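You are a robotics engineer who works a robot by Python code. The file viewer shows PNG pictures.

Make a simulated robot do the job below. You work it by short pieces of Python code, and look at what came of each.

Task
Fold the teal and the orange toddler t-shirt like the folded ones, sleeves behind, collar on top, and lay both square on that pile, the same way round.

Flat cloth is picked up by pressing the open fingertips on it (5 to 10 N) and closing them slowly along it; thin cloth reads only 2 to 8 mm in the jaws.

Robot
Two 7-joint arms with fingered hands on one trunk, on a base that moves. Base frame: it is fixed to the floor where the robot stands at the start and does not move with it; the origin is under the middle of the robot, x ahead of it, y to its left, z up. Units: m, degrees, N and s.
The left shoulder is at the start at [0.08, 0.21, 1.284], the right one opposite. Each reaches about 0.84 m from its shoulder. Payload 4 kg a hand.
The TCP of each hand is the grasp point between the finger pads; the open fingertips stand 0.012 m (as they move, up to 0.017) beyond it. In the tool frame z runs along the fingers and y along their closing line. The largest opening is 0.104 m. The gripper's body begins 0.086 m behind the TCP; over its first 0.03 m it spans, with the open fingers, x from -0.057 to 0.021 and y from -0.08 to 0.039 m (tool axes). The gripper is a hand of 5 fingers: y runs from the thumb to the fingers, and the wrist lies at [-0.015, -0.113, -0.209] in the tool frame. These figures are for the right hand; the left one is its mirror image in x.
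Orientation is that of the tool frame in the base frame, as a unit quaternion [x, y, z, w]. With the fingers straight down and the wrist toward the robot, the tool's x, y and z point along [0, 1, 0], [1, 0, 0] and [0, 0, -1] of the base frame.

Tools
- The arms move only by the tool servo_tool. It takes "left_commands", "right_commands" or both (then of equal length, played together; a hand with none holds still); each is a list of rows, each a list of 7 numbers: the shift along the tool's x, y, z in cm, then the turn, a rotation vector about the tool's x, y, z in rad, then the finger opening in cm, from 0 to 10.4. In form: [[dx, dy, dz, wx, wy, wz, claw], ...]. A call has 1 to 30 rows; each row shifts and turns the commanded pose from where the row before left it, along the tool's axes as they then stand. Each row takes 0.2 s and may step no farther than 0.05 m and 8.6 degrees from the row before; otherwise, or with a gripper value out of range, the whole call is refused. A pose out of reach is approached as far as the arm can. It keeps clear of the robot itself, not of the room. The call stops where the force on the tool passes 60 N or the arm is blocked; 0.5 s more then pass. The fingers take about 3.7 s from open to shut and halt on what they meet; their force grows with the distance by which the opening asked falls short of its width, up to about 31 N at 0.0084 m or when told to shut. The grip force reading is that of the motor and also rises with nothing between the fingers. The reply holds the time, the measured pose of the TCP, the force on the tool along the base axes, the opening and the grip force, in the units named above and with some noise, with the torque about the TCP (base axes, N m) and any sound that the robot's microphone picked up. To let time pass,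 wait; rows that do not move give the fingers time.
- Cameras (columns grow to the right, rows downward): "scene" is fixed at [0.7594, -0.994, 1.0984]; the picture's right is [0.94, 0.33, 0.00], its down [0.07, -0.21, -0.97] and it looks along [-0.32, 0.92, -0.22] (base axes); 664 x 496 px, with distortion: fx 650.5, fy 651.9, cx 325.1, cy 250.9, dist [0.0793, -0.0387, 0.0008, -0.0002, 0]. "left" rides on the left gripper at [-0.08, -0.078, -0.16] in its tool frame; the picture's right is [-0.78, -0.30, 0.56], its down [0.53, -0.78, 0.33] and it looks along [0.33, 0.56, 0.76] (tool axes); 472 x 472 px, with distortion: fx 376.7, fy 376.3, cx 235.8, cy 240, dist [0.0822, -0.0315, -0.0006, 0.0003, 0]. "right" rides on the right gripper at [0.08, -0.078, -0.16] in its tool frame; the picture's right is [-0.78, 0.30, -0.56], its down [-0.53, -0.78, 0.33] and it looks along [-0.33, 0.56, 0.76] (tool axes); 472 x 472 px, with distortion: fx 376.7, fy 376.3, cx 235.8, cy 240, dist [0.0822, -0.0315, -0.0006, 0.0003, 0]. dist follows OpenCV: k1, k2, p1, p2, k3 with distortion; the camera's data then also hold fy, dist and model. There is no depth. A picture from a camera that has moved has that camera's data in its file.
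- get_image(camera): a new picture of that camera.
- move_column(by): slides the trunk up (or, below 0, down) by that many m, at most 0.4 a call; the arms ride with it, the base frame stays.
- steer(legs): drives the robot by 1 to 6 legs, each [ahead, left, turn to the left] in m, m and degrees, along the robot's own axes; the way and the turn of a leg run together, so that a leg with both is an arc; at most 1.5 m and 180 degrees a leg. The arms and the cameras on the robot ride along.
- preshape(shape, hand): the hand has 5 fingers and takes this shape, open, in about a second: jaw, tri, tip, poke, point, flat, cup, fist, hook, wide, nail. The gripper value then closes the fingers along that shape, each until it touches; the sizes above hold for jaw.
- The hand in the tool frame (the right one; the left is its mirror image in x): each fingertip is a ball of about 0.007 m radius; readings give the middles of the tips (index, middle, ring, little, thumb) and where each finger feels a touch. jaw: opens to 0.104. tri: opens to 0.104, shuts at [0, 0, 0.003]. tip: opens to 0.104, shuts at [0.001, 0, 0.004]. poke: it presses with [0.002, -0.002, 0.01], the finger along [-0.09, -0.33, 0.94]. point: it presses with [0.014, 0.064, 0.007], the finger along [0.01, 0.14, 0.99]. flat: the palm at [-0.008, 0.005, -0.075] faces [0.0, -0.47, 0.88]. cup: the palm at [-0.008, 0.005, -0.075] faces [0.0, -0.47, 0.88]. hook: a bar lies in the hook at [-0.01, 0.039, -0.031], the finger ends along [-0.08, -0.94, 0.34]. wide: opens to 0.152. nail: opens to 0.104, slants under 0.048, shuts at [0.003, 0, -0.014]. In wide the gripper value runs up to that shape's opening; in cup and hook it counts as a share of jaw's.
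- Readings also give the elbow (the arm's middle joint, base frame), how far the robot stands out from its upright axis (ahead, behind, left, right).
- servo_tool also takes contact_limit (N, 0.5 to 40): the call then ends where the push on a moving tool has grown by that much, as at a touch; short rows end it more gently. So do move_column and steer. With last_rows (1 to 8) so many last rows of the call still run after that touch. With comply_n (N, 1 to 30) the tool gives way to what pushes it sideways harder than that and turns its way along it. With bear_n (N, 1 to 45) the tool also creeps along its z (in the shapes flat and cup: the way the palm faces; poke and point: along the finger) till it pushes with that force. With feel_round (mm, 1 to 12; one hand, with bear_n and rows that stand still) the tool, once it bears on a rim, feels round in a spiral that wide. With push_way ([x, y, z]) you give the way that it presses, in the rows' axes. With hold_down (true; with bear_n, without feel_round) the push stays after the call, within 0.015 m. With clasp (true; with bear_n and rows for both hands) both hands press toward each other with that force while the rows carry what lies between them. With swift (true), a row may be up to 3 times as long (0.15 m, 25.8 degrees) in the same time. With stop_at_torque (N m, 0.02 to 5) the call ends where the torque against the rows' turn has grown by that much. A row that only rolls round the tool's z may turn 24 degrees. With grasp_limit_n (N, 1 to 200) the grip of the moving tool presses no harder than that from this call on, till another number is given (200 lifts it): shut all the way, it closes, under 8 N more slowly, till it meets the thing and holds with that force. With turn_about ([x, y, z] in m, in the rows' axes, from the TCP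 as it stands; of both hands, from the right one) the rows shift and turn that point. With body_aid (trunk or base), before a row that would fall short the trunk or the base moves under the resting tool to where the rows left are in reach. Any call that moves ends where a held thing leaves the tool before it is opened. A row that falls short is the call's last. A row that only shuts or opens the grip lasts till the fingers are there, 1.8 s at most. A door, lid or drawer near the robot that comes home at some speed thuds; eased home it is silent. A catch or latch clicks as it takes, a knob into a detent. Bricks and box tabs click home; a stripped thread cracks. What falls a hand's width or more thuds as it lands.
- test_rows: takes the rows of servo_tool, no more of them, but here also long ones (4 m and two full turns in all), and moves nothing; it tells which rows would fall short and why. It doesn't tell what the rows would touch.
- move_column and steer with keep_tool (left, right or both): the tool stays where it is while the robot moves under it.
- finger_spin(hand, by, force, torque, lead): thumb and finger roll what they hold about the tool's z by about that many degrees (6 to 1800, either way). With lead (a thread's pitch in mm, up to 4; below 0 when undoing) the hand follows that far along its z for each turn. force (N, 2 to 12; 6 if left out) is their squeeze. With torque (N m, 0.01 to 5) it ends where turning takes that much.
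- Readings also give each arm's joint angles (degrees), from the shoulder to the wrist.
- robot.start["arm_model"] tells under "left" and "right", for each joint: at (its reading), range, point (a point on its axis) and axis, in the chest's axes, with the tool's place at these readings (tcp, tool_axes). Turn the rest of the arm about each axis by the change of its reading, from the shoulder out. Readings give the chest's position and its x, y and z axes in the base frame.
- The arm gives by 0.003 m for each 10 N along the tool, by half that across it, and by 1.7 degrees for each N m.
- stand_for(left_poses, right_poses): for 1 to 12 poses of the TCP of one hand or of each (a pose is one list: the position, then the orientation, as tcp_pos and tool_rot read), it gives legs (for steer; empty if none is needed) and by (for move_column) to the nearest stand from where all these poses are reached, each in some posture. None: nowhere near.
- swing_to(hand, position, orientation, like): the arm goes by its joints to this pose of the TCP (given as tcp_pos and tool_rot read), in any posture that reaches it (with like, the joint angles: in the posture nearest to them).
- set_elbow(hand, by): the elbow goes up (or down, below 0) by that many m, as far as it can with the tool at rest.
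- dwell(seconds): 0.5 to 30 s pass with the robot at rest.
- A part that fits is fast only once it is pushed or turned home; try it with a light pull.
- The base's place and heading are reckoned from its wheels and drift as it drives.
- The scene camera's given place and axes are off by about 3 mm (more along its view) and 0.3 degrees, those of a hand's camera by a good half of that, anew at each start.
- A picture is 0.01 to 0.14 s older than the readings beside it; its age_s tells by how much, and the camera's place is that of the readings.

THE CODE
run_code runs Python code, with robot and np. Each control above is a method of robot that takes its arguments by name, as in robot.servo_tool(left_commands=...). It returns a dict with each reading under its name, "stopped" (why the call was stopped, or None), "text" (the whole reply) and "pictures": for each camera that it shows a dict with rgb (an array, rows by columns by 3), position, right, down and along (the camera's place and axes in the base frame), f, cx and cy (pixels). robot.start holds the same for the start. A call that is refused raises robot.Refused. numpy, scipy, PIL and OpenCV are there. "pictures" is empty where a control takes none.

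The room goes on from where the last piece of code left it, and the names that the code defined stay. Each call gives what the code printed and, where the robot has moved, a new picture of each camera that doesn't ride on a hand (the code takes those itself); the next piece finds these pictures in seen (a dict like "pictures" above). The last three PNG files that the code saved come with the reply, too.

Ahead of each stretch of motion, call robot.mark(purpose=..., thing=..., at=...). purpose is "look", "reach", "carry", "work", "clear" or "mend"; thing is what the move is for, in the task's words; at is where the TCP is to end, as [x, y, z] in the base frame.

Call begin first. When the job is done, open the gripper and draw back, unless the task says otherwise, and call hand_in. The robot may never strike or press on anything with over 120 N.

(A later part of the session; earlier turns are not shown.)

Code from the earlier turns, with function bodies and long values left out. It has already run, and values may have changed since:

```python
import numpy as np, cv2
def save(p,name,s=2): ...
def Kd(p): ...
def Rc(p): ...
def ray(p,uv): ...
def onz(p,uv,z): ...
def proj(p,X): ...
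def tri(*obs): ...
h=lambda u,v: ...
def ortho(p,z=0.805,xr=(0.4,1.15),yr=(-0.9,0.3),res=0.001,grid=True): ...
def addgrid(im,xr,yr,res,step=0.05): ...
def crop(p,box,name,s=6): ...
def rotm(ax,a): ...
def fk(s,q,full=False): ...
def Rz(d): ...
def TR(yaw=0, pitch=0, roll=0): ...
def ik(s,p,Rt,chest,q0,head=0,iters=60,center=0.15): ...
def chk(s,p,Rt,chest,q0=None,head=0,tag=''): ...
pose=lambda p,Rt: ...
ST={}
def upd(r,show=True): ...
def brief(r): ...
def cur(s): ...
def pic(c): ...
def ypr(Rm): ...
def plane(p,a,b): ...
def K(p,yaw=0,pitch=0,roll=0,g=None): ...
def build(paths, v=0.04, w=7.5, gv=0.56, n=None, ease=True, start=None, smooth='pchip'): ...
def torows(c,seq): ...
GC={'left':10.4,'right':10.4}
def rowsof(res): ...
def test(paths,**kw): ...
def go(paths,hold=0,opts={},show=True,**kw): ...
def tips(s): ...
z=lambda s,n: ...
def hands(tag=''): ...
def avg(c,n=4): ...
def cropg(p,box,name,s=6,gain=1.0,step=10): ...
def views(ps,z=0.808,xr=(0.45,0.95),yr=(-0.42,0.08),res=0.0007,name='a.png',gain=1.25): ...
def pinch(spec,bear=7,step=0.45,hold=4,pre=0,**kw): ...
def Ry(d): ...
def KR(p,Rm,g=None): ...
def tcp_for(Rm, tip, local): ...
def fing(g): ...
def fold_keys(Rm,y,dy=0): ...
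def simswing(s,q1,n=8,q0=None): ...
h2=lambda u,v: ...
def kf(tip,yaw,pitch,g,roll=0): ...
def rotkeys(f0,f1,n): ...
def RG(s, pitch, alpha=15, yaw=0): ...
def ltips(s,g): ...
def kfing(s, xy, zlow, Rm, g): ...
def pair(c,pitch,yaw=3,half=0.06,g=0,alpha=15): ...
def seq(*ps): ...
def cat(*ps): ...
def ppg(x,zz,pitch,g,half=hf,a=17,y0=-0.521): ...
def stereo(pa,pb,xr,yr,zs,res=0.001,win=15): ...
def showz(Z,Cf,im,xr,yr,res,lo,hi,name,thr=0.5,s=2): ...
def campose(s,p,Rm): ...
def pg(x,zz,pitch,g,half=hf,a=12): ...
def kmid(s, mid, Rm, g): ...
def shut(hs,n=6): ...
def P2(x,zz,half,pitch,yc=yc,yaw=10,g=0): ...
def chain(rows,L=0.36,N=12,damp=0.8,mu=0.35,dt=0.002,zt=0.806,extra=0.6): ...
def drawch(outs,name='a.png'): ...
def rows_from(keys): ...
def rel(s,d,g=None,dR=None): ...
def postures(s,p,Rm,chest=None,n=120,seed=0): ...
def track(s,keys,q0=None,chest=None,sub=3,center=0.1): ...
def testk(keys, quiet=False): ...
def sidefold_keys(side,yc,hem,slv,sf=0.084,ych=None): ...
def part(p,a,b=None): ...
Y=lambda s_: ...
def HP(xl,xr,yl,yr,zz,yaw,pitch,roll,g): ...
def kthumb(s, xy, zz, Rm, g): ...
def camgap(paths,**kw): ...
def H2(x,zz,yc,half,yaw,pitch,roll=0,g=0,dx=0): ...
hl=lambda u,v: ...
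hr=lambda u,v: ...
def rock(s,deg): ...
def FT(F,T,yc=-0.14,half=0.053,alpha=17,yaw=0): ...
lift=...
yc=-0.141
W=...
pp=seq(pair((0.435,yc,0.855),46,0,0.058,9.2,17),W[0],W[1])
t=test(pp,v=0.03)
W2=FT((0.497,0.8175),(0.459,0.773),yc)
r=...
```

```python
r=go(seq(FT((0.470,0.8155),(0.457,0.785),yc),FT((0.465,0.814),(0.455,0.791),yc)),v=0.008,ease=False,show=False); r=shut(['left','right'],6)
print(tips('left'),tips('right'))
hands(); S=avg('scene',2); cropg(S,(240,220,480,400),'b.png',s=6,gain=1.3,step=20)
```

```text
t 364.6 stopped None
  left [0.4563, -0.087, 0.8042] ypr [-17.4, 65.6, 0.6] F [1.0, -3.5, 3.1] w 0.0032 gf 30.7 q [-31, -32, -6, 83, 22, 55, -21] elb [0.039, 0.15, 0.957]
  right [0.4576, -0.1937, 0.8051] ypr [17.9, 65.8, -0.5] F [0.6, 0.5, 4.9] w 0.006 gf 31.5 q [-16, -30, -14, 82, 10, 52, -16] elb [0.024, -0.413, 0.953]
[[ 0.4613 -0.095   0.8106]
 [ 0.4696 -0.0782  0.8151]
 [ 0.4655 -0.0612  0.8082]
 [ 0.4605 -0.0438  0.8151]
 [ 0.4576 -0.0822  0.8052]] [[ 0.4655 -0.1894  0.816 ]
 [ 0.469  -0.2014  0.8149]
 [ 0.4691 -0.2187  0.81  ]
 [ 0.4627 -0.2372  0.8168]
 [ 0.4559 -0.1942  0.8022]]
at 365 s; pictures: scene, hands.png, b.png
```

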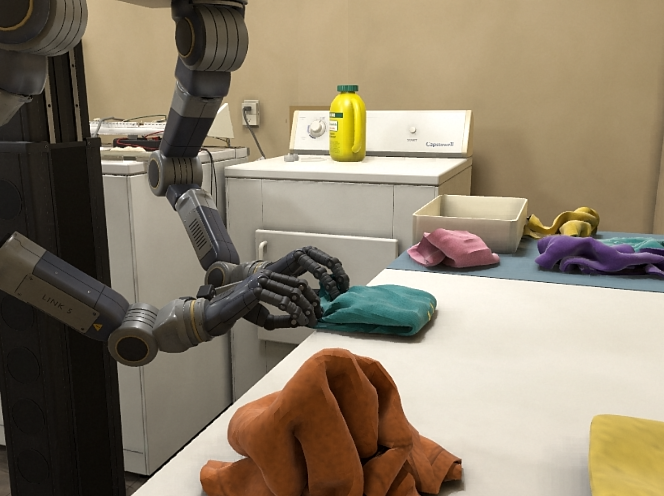

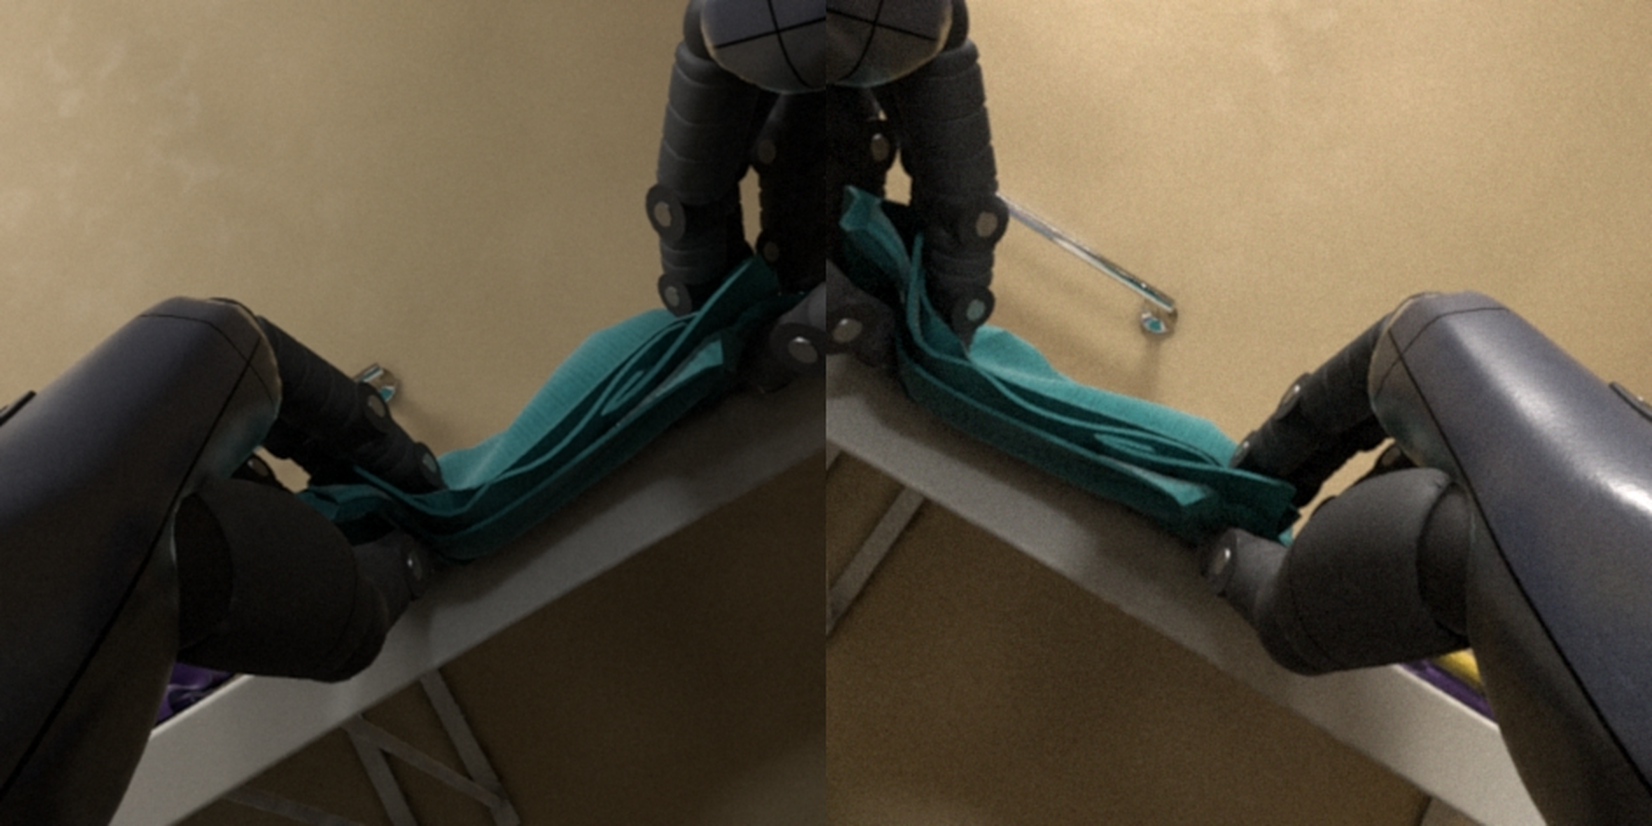

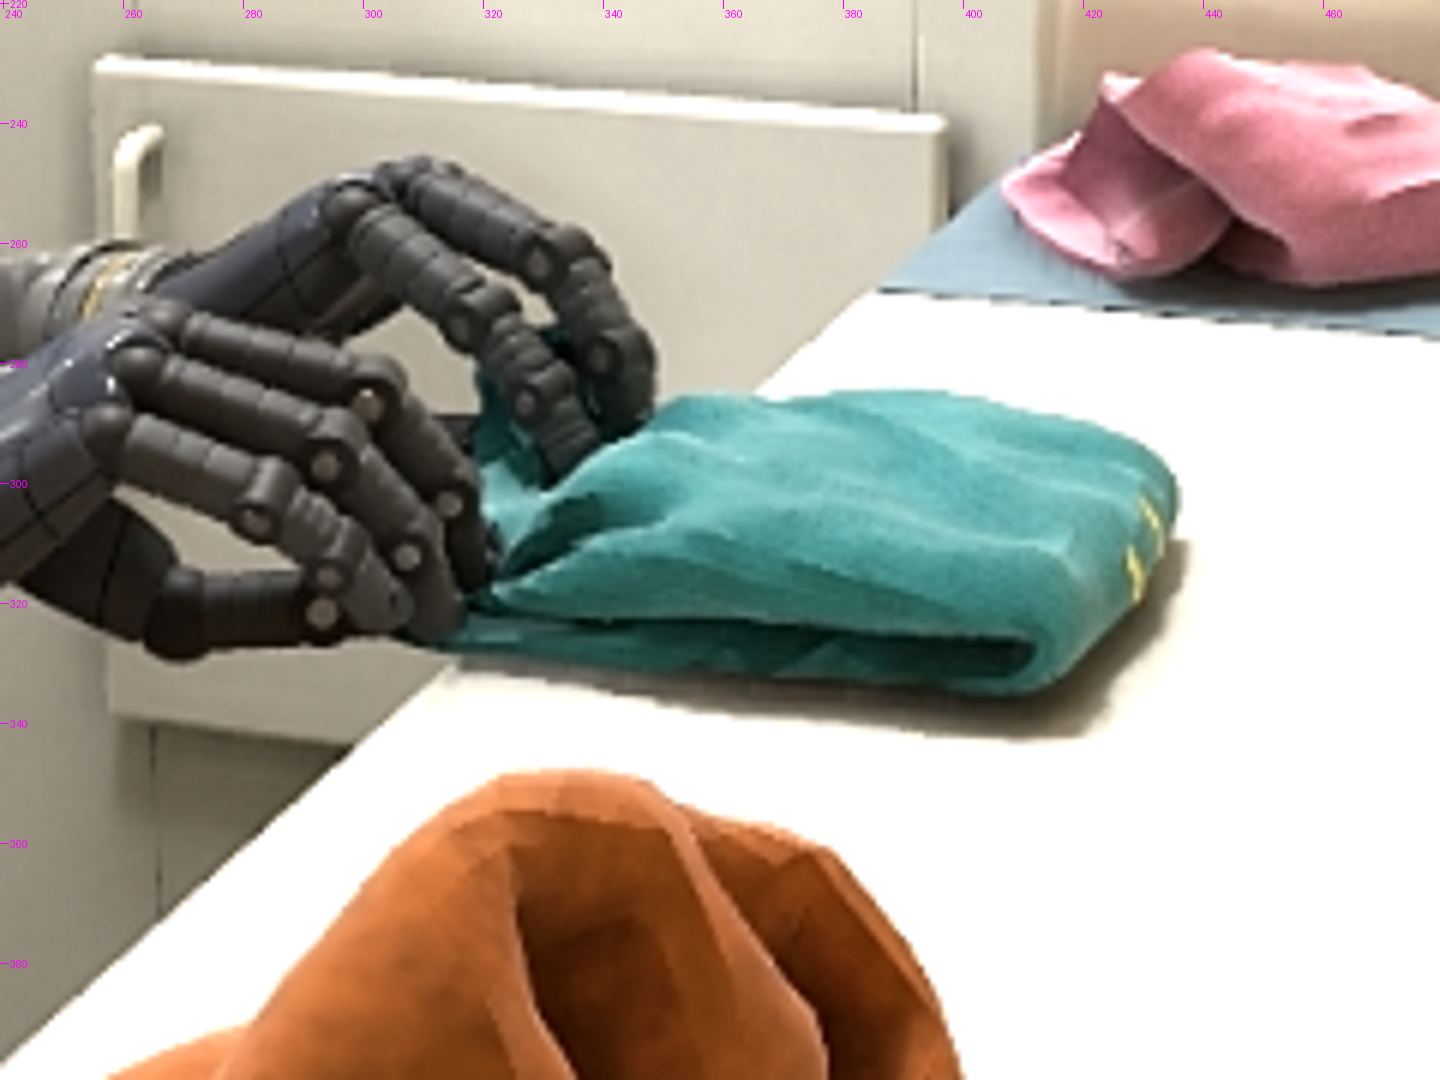

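```python
robot.mark(purpose='carry',thing='teal t-shirt',at=[0.975,-0.515,0.86])
hf_=0.0545
pp=seq(pair((0.462,yc,0.85),56,0,hf_,0,17),pair((0.505,yc,0.925),40,0,hf_,0,17),pair((0.575,yc,0.985),24,0,hf_,0,17),pair((0.62,yc,1.05),14,0,hf_,0,17))
t=test(pp,v=0.03); camgap(pp,v=0.03)
if 'every row' in t['text']:
    r=go(pp,v=0.03,hold=1)
    hands(); S=avg('scene',3); cropg(S,(340,100,520,340),'b.png',s=4,gain=1.3,step=20)
    S0=robot.start['pictures']['scene']
    views([S0,S],z=0.83,xr=(0.76,0.92),yr=(-0.62,-0.38),res=0.0004,name='a.png',gain=1.0)
```

```text
12 rows: every row is in reach
left fingertips at the last pose, as now bent (base frame): [[0.629, -0.095, 1.05], [0.638, -0.079, 1.046], [0.63, -0.061, 1.045], [0.632, -0.044, 1.053], [0.622, -0.082, 1.05]]
right fingertips at the last pose, as now bent (base frame): [[0.637, -0.191, 1.046], [0.638, -0.204, 1.043], [0.633, -0.221, 1.04], [0.635, -0.24, 1.049], [0.62, -0.197, 1.045]]
camera gap [0.059 0.06  0.06  0.06  0.06  0.06  0.06  0.06  0.06  0.06  0.06  0.06 ]
t 369.1 stopped None
  left [0.6209, -0.0866, 1.0501] ypr [-7.6, 14.9, -13.2] F [1.1, -2.9, -2.3] w 0.0029 gf 30.6 q [24, 44, -44, 115, 24, -91, 35] elb [0.364, 0.15, 0.978]
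  right [0.6223, -0.1961, 1.0453] ypr [7.5, 14.1, 13.0] F [-0.1, 0.0, -0.7] w 0.0032 gf 30.8 q [14, 42, -38, 113, 18, -92, 34] elb [0.3661, -0.421, 0.969]
   err left [ 0.0009 -0.0001  0.0001]
   err right [ 0.0023 -0.0006 -0.0047]
left joints allow a turn about the tool's z of: [210.0, -40.0]
right joints allow a turn about the tool's z of: [40.0, -210.0]
at 370 s; pictures: scene, hands.png, b.png, a.png
```

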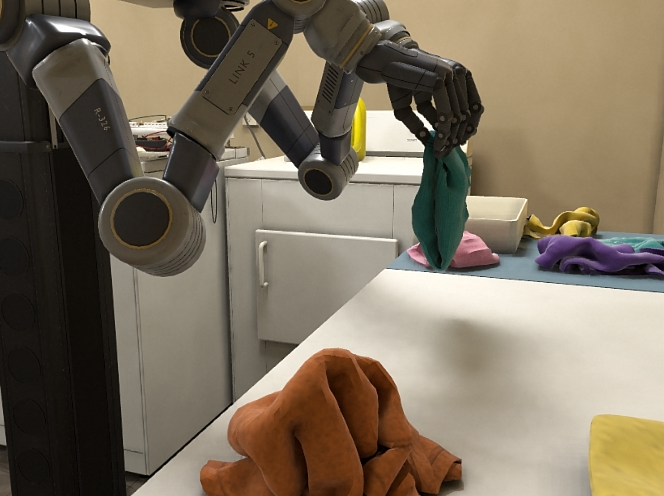

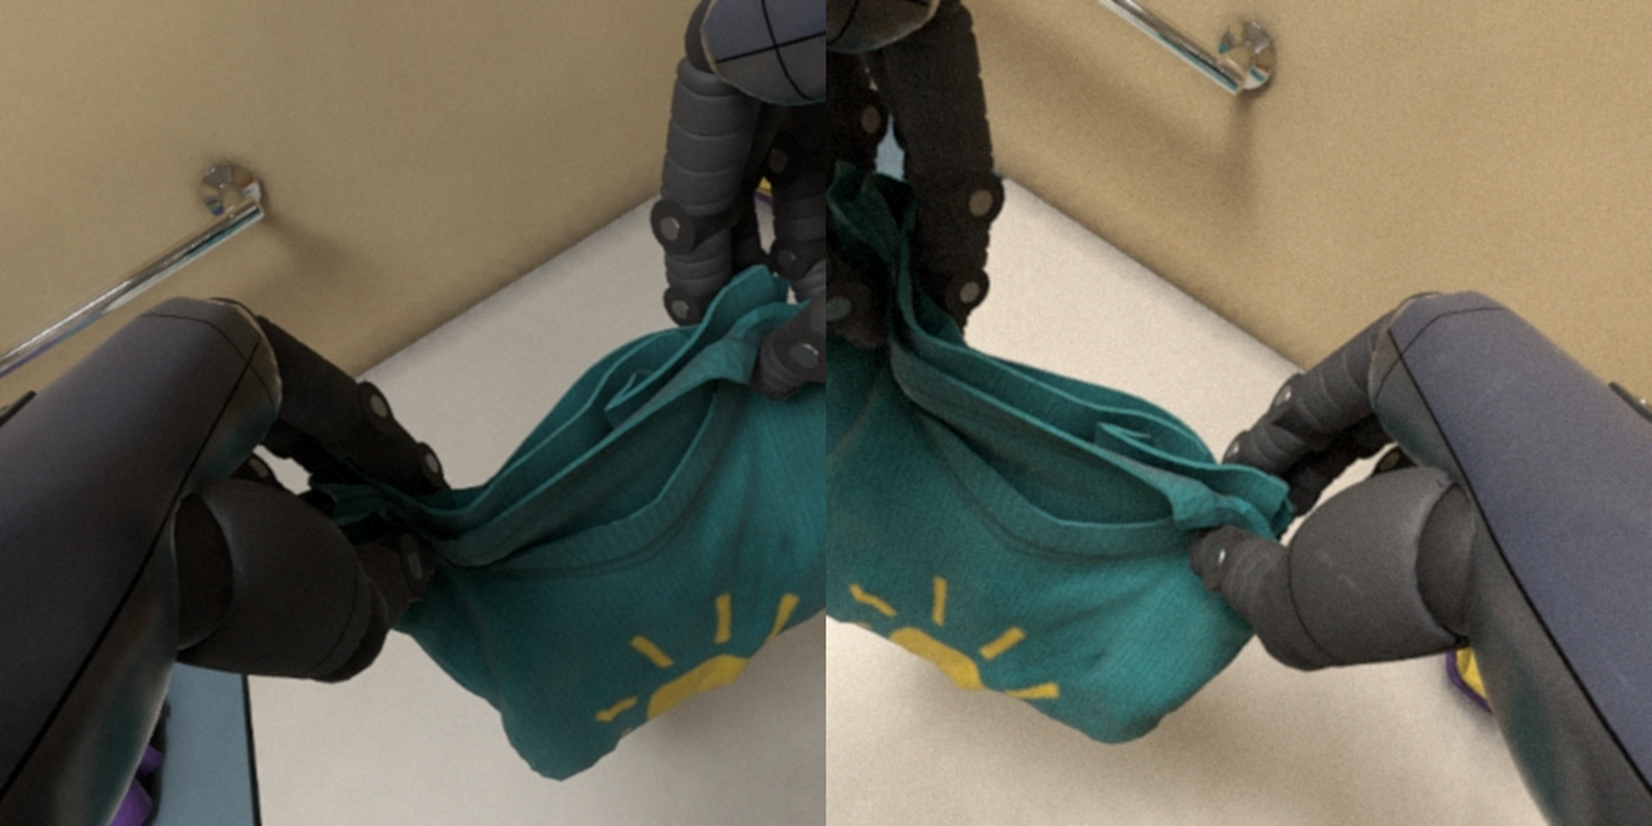

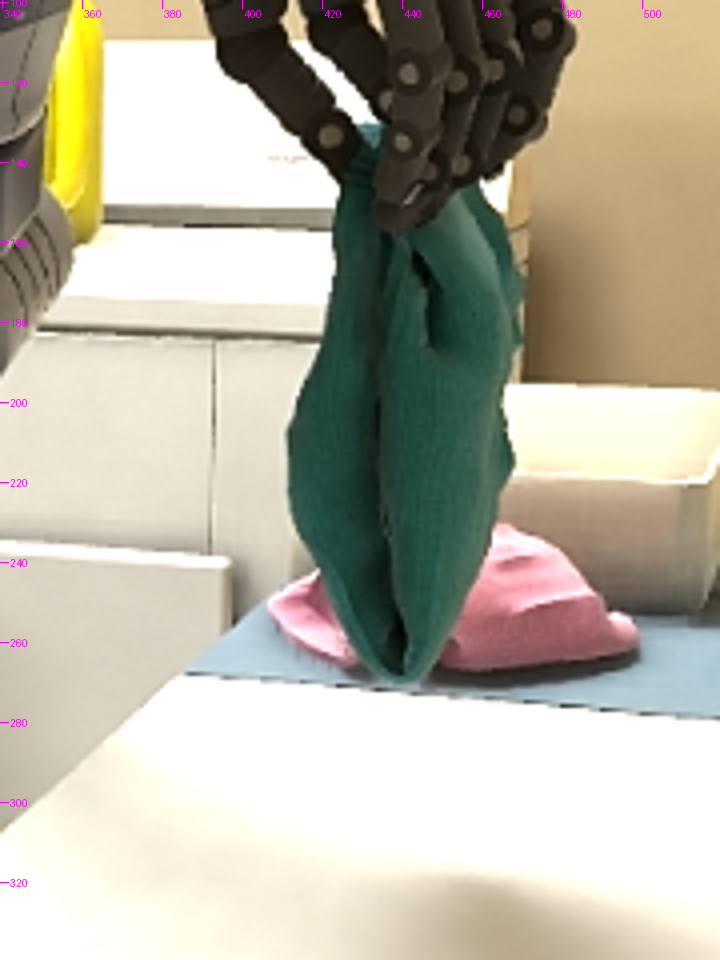

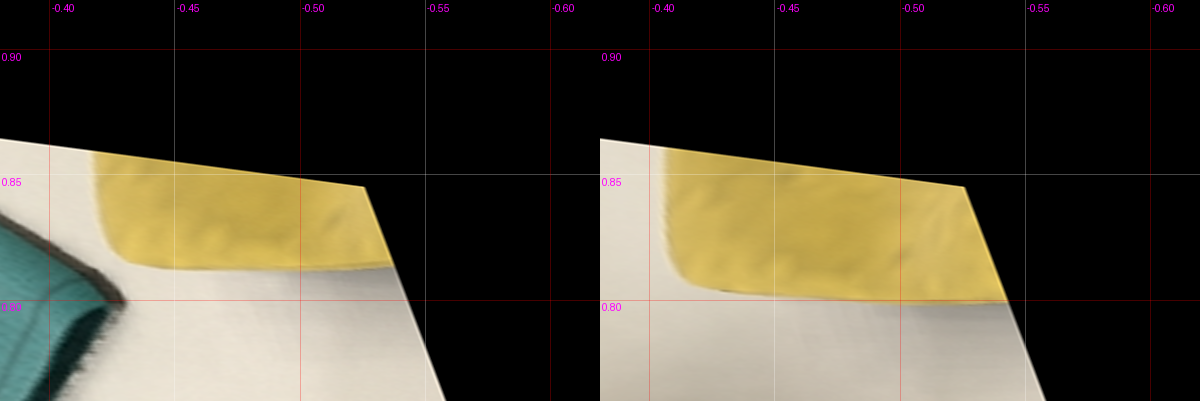

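```python
r=upd(robot.move_column(by=0.04),False)
b=ST['robot x, y, heading']
r=upd(robot.steer(legs=[[0.335-b[0],-0.324-b[1],0]])); print(ST['robot x, y, heading'],ST['chest position'])
hands()
```

```text
t 373.7 stopped None
  left [0.8516, -0.2621, 1.0899] ypr [-7.6, 14.9, -13.2] F [0.7, -1.0, -1.3] w 0.0029 gf 31.4 q [24, 45, -44, 116, 24, -91, 36] elb [0.596, -0.024, 1.018]
  right [0.8534, -0.3709, 1.0855] ypr [7.4, 14.0, 13.1] F [1.3, 1.2, -0.3] w 0.0032 gf 31.6 q [14, 43, -38, 113, 19, -92, 34] elb [0.598, -0.598, 1.01]
[0.3368, -0.3259, -0.3] [0.3397, -0.3274, 1.2409]
at 375 s; pictures: scene, hands.png
```

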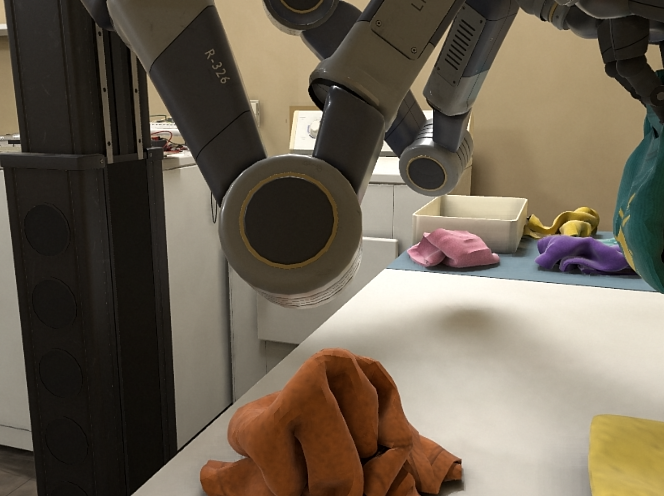

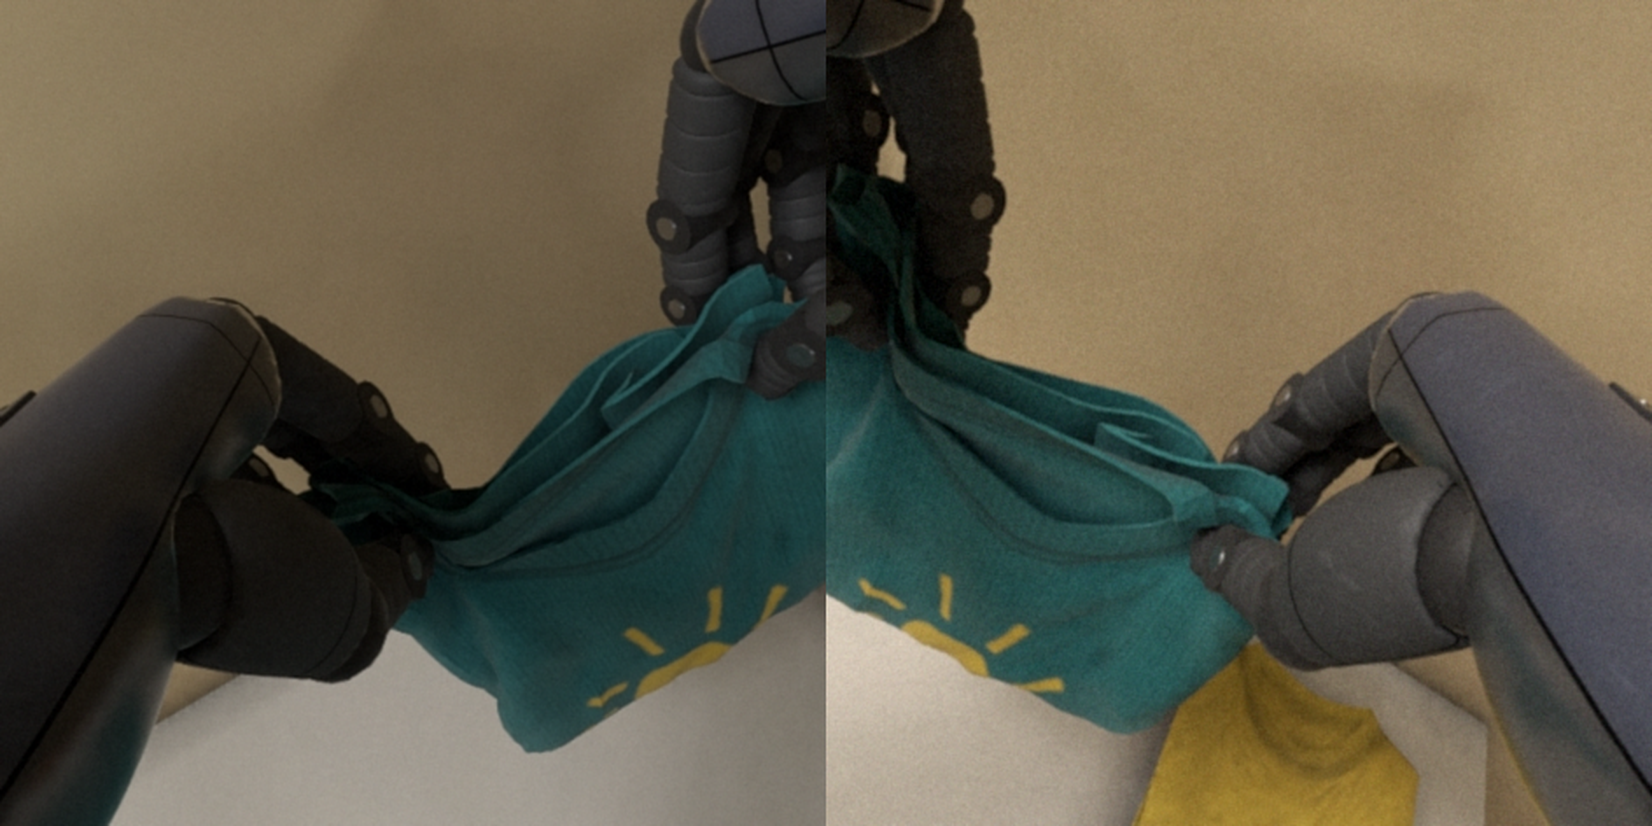

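```python
R1b=avg('right',4); S=avg('scene',3)
views([R1b,S],z=0.831,xr=(0.76,1.08),yr=(-0.70,-0.38),res=0.0004,name='a.png',gain=1.1)
print('table corner',onz(R1b,hr(1485,723),0.801).round(3))
for nm,uv in [('L collar tip',(1255,645)),('R collar tip',(1374,709)),('R shoulder',(1418,778)),('R edge',(1414,822)),('L edge',(1143,822)),('L edge2',(1175,710))]: print(nm,onz(R1b,hr(*uv),0.828).round(3))
# odometry check: the robot's right finger tips as the scene camera sees them
print(proj(S,tips('right')).round(0),proj(S,tips('left')).round(0))
cropg(S,(560,20,664,320),'b.png',s=4,gain=1.6,step=20)
```

```text
table corner [ 1.068 -0.68   0.801]
L collar tip [ 0.999 -0.465  0.828]
R collar tip [ 1.006 -0.565  0.828]
R shoulder [ 0.977 -0.606  0.828]
R edge [ 0.949 -0.606  0.828]
L edge [ 0.867 -0.437  0.828]
L edge2 [ 0.93  -0.43   0.828]
[[698. 116.]
 [701. 119.]
 [699. 122.]
 [710. 112.]
 [677. 116.]] [[672. 109.]
 [679. 112.]
 [667. 112.]
 [668. 104.]
 [662. 108.]]
at 375 s; pictures: a.png, b.png
```

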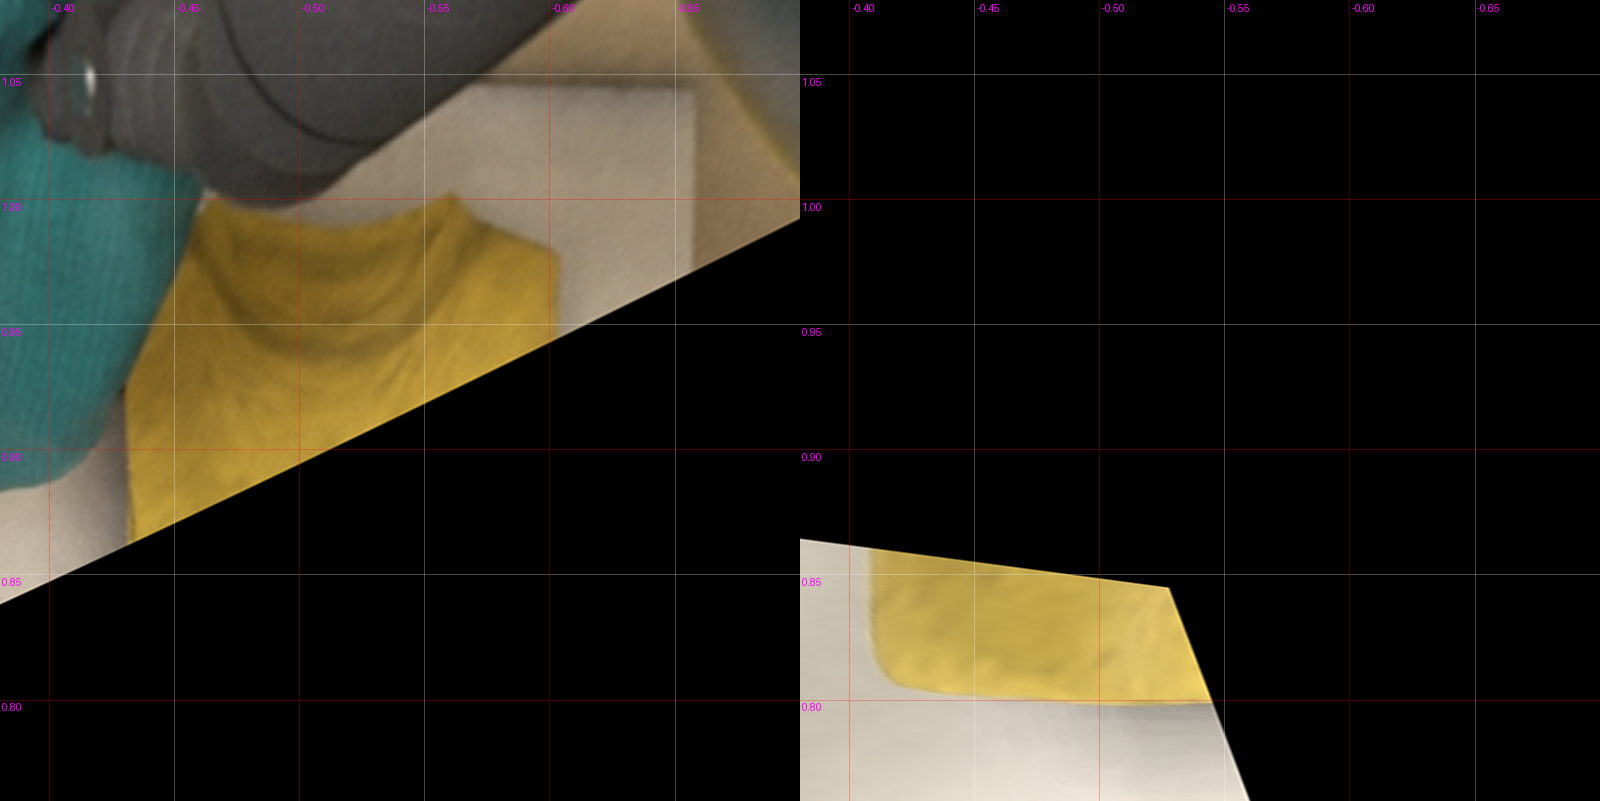

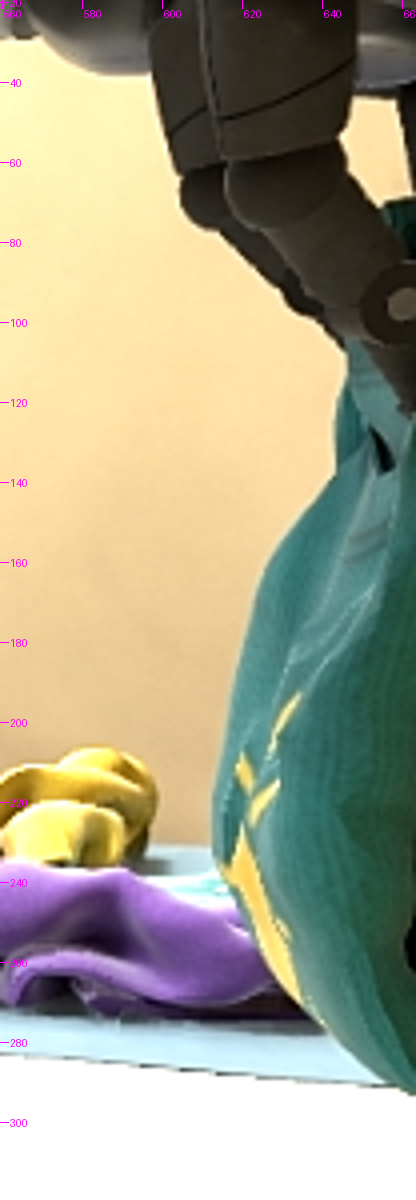

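```python
def PP(x,zz,pitch,g=0,yaw=1.5,y0=-0.515,half=0.0545,alpha=17): return pair((x,y0+np.tan(np.radians(yaw))*(x-0.903),zz),pitch,yaw,half,g,alpha)
app=seq(pair((0.83,-0.42,1.075),13,0.7,0.0545,0,17),PP(0.805,1.04,12),PP(0.806,1.003,10))
lay=seq(PP(0.815,0.987,9),PP(0.857,0.973,4),PP(0.903,0.938,-4),PP(0.938,0.895,-11),PP(0.952,0.864,-16))
rel_=seq(PP(0.958,0.863,-15,1.5),PP(0.975,0.864,-10,2.6),PP(0.988,0.87,-4,2.6),PP(0.98,0.92,4,3.5))
testk(cat(app,lay)); testk(cat(app,lay,rel_))
track('left',cat(app,lay,rel_)['left']); track('right',cat(app,lay,rel_)['right']);
```

```text
every row is in reach
every row is in reach
   [ 0.829 -0.366  1.075] [-6.9, 13.9, -13.5] [  9.  50. -54. 110.  14. -92.  55.] err 0.000 marg 23 elb [ 0.63 -0.07  1.04]
   [ 0.804 -0.463  1.04 ] [-6.1, 12.9, -13.7] [ -8.  52. -59.  99.   6. -91.  68.] err 0.000 marg 24 elb [ 0.65 -0.13  1.05]
   [ 0.805 -0.463  1.003] [-6.0, 10.9, -13.9] [ -6.  47. -60.  97.   4. -87.  69.] err 0.000 marg 28 elb [ 0.63 -0.12  1.03]
   [ 0.814 -0.463  0.987] [-6.0, 9.9, -14.1] [ -6.  46. -60.  94.   5. -84.  68.] err 0.000 marg 31 elb [ 0.63 -0.12  1.03]
   [ 0.856 -0.462  0.973] [-5.9, 5.0, -14.7] [ -5.  50. -56.  84.  13. -78.  64.] err 0.000 marg 37 elb [ 0.64 -0.12  1.04]
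   [ 0.902 -0.461  0.938] [-5.9, -3.0, -15.8] [ -7.  55. -53.  66.  24. -70.  57.] err 0.000 marg 45 elb [ 0.66 -0.13  1.06]
   [ 0.937 -0.46   0.895] [-6.0, -9.9, -16.7] [-12.  60. -50.  46.  34. -63.  48.] err 0.000 marg 44 elb [ 0.67 -0.15  1.08]
   [ 0.951 -0.459  0.864] [-6.1, -14.9, -17.3] [-17.  63. -47.  29.  41. -58.  40.] err 0.000 marg 27 elb [ 0.67 -0.18  1.1 ]
   [ 0.957 -0.459  0.863] [-6.1, -13.9, -17.2] [-18.  64. -47.  28.  41. -56.  39.] err 0.000 marg 26 elb [ 0.67 -0.18  1.1 ]
   [ 0.974 -0.459  0.864] [-6.0, -8.9, -16.5] [-18.  63. -48.  28.  38. -52.  40.] err 0.000 marg 26 elb [ 0.67 -0.18  1.1 ]
   [ 0.987 -0.458  0.87 ] [-5.9, -3.0, -15.8] [-16.  62. -50.  32.  32. -48.  44.] err 0.000 marg 30 elb [ 0.67 -0.17  1.09]
   [ 0.979 -0.459  0.92 ] [-5.9, 5.0, -14.7] [-10.  59. -54.  50.  22. -54.  53.] err 0.000 marg 48 elb [ 0.67 -0.15  1.08]
   [ 0.831 -0.474  1.075] [8.3, 13.9, 13.5] [ 39.  37. -41. 120.  35. -90.  21.] err 0.000 marg 25 elb [ 0.54 -0.65  0.99]
   [ 0.806 -0.572  1.04 ] [9.1, 12.9, 13.7] [ 62.  31. -42. 118.  49. -89.   1.] err 0.000 marg 26 elb [ 0.47 -0.67  0.98]
   [ 0.807 -0.572  1.003] [9.0, 10.9, 13.9] [ 64.  26. -46. 115.  46. -85.  -3.] err 0.000 marg 30 elb [ 0.46 -0.65  0.97]
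   [ 0.816 -0.572  0.987] [9.0, 9.9, 14.1] [ 64.  26. -47. 112.  45. -83.  -4.] err 0.000 marg 32 elb [ 0.46 -0.65  0.97]
   [ 0.858 -0.571  0.973] [8.9, 5.0, 14.7] [ 58.  36. -50. 100.  47. -79.   2.] err 0.000 marg 36 elb [ 0.49 -0.69  0.99]
   [ 0.904 -0.569  0.938] [8.9, -3.0, 15.8] [ 50.  46. -53.  82.  52. -75.   5.] err 0.000 marg 40 elb [ 0.54 -0.71  1.03]
   [ 0.939 -0.569  0.895] [9.0, -9.9, 16.7] [ 41.  53. -55.  63.  56. -71.   3.] err 0.000 marg 44 elb [ 0.58 -0.7   1.05]
   [ 0.953 -0.568  0.864] [9.1, -14.9, 17.3] [ 35.  56. -55.  50.  60. -69.  -0.] err 0.000 marg 46 elb [ 0.61 -0.69  1.07]
   [ 0.959 -0.568  0.863] [9.1, -13.9, 17.2] [ 34.  57. -56.  49.  61. -67.  -1.] err 0.000 marg 47 elb [ 0.61 -0.69  1.07]
   [ 0.976 -0.568  0.864] [9.0, -8.9, 16.5] [ 34.  56. -55.  49.  61. -62.  -3.] err 0.000 marg 47 elb [ 0.61 -0.69  1.06]
   [ 0.989 -0.567  0.87 ] [8.9, -3.0, 15.8] [ 36.  54. -55.  51.  60. -57.  -5.] err 0.000 marg 49 elb [ 0.6  -0.69  1.06]
   [ 0.981 -0.567  0.92 ] [8.9, 5.0, 14.7] [ 43.  51. -55.  66.  56. -58.  -1.] err 0.000 marg 57 elb [ 0.57 -0.7   1.05]
at 375 s; pictures: scene
```

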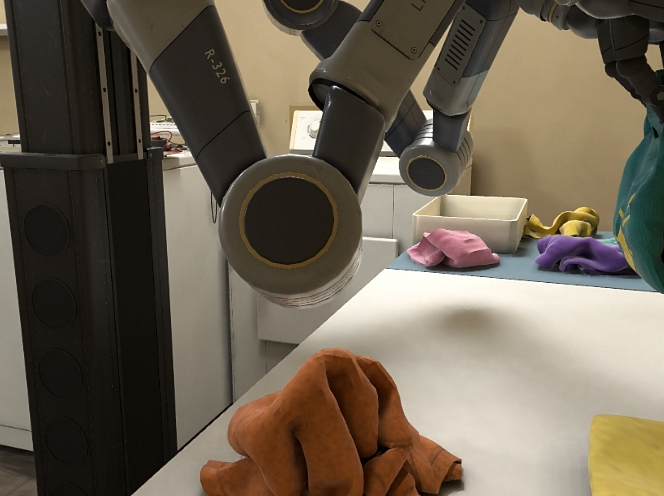

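```python
app=seq(pair((0.83,-0.42,1.075),13,0.7,0.0545,0,17),PP(0.802,1.04,12),PP(0.802,1.003,10))
r=go(app,v=0.03,hold=2)
hands(); S=avg('scene',3); cropg(S,(504,150,664,496),'b.png',s=3,gain=1.3,step=20)
L1=avg('left',2); R1b=avg('right',2)
views([L1,R1b],z=0.831,xr=(0.72,1.08),yr=(-0.68,-0.36),res=0.0005,name='a.png',gain=1.3)
```

```text
t 378.1 stopped None
  left [0.8003, -0.4632, 1.0028] ypr [-6.2, 10.8, -14.0] F [0.1, -2.1, -1.8] w 0.0029 gf 30.9 q [-8, 44, -56, 98, 1, -88, 65] elb [0.618, -0.13, 1.018]
  right [0.8039, -0.5715, 1.0026] ypr [9.0, 11.1, 14.0] F [0.6, -0.5, -0.4] w 0.0032 gf 31.1 q [47, 21, -24, 116, 41, -92, -9] elb [0.469, -0.608, 0.954]
   err left [-0.0003 -0.     -0.0002]
   err right [ 0.0005  0.0006 -0.0004]
left joints allow a turn about the tool's z of: [220.0, -50.0]
right joints allow a turn about the tool's z of: [60.0, -190.0]
at 379 s; pictures: scene, hands.png, b.png, a.png
```

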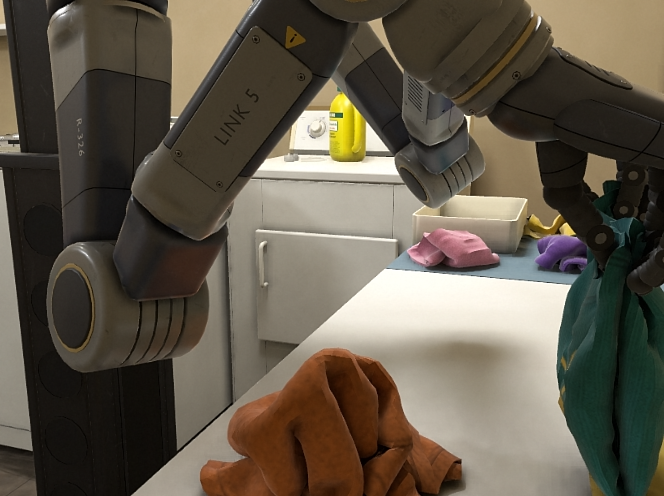

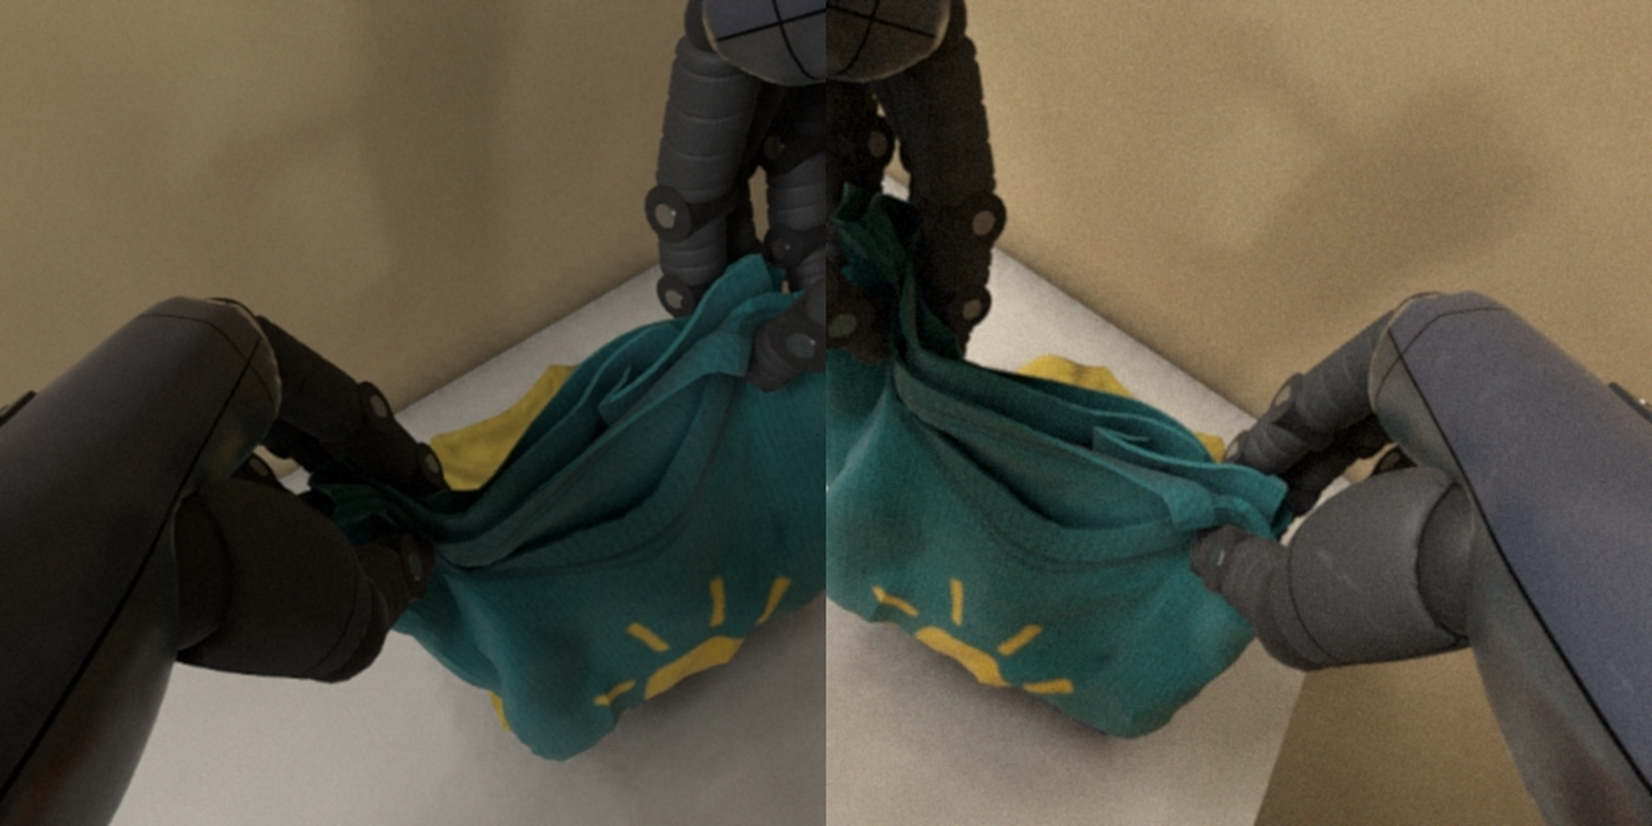

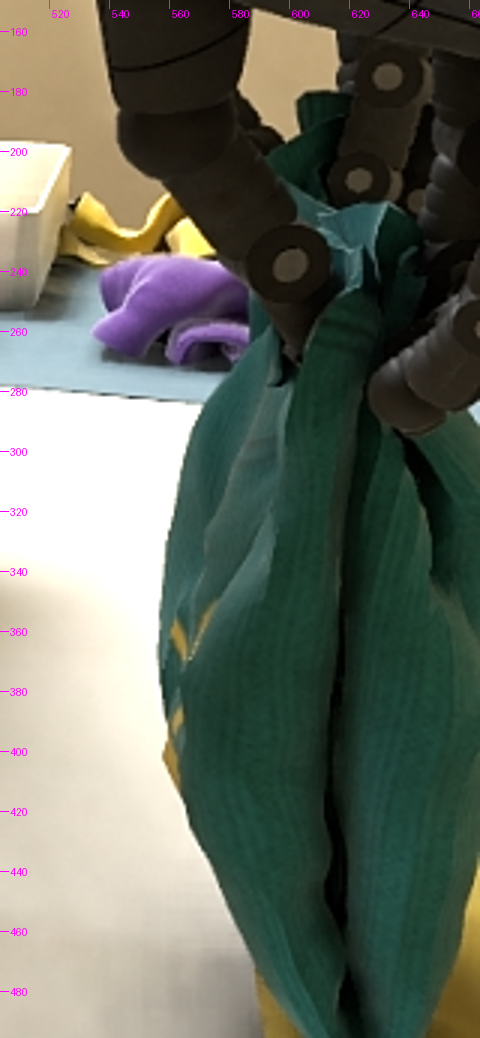

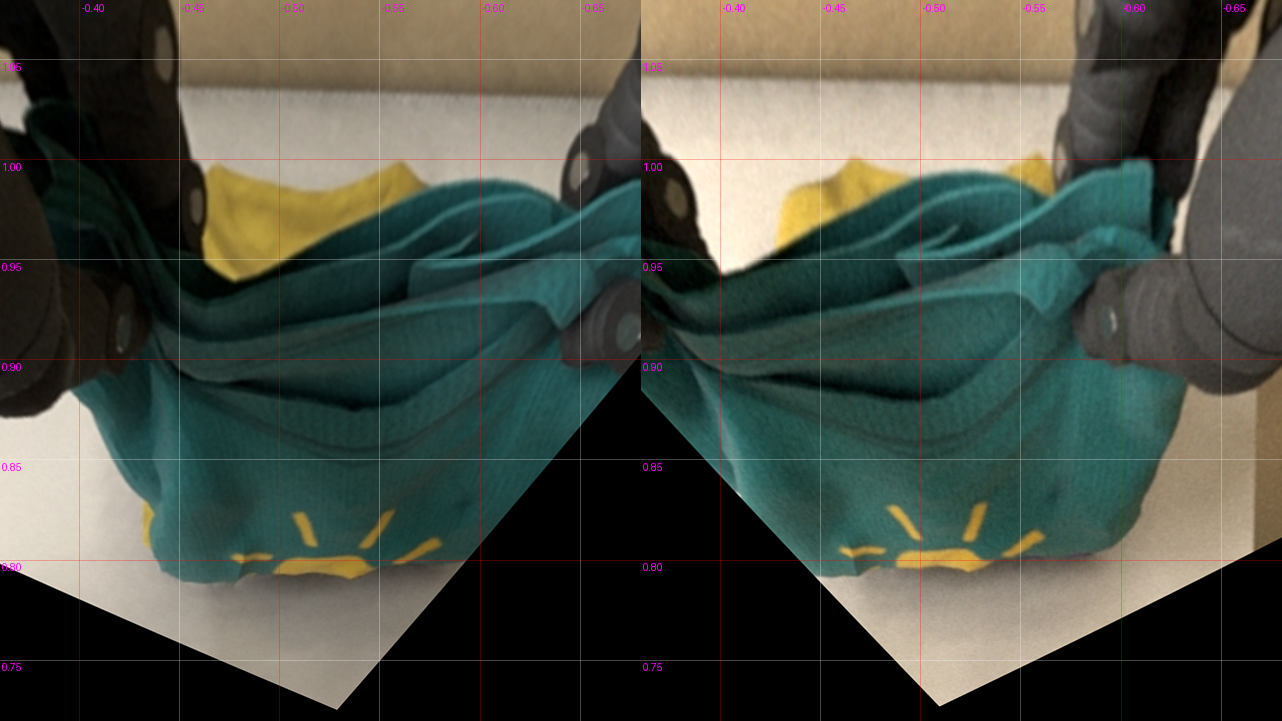

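```python
lay=seq(PP(0.808,0.988,9),PP(0.853,0.974,4),PP(0.901,0.938,-4),PP(0.937,0.896,-11),PP(0.951,0.868,-16))
r=go(lay,v=0.022,hold=1)
hands(); S=avg('scene',3); cropg(S,(504,250,664,496),'b.png',s=4,gain=1.3,step=20)
L1=avg('left',2); R1b=avg('right',2)
views([L1,R1b,S],z=0.85,xr=(0.74,1.06),yr=(-0.66,-0.38),res=0.0005,name='a.png',gain=1.3)
print(tips('left'),tips('right'))
```

```text
t 381.6 stopped None
  left [0.9498, -0.4587, 0.8684] ypr [-6.0, -14.9, -17.1] F [0.3, -3.2, -1.6] w 0.0027 gf 30.7 q [-17, 61, -40, 33, 34, -61, 40] elb [0.665, -0.183, 1.084]
  right [0.9525, -0.5688, 0.8683] ypr [9.0, -15.0, 17.4] F [-0.4, -0.4, 1.7] w 0.0032 gf 30.3 q [26, 50, -28, 51, 40, -78, -6] elb [0.607, -0.641, 1.034]
   err left [0.0002 0.0006 0.0004]
   err right [ 0.0001 -0.0006  0.0003]
left joints allow a turn about the tool's z of: [50.0, -30.0]
right joints allow a turn about the tool's z of: [90.0, -40.0]
[[ 0.9568 -0.4671  0.864 ]
 [ 0.9629 -0.4514  0.8571]
 [ 0.9546 -0.4327  0.86  ]
 [ 0.9602 -0.4153  0.866 ]
 [ 0.9508 -0.4539  0.8672]] [[ 0.9644 -0.5614  0.8612]
 [ 0.9621 -0.5763  0.8594]
 [ 0.9582 -0.5938  0.8594]
 [ 0.9655 -0.6111  0.8651]
 [ 0.9496 -0.5671  0.8693]]
at 385 s; pictures: scene, hands.png, b.png, a.png
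```

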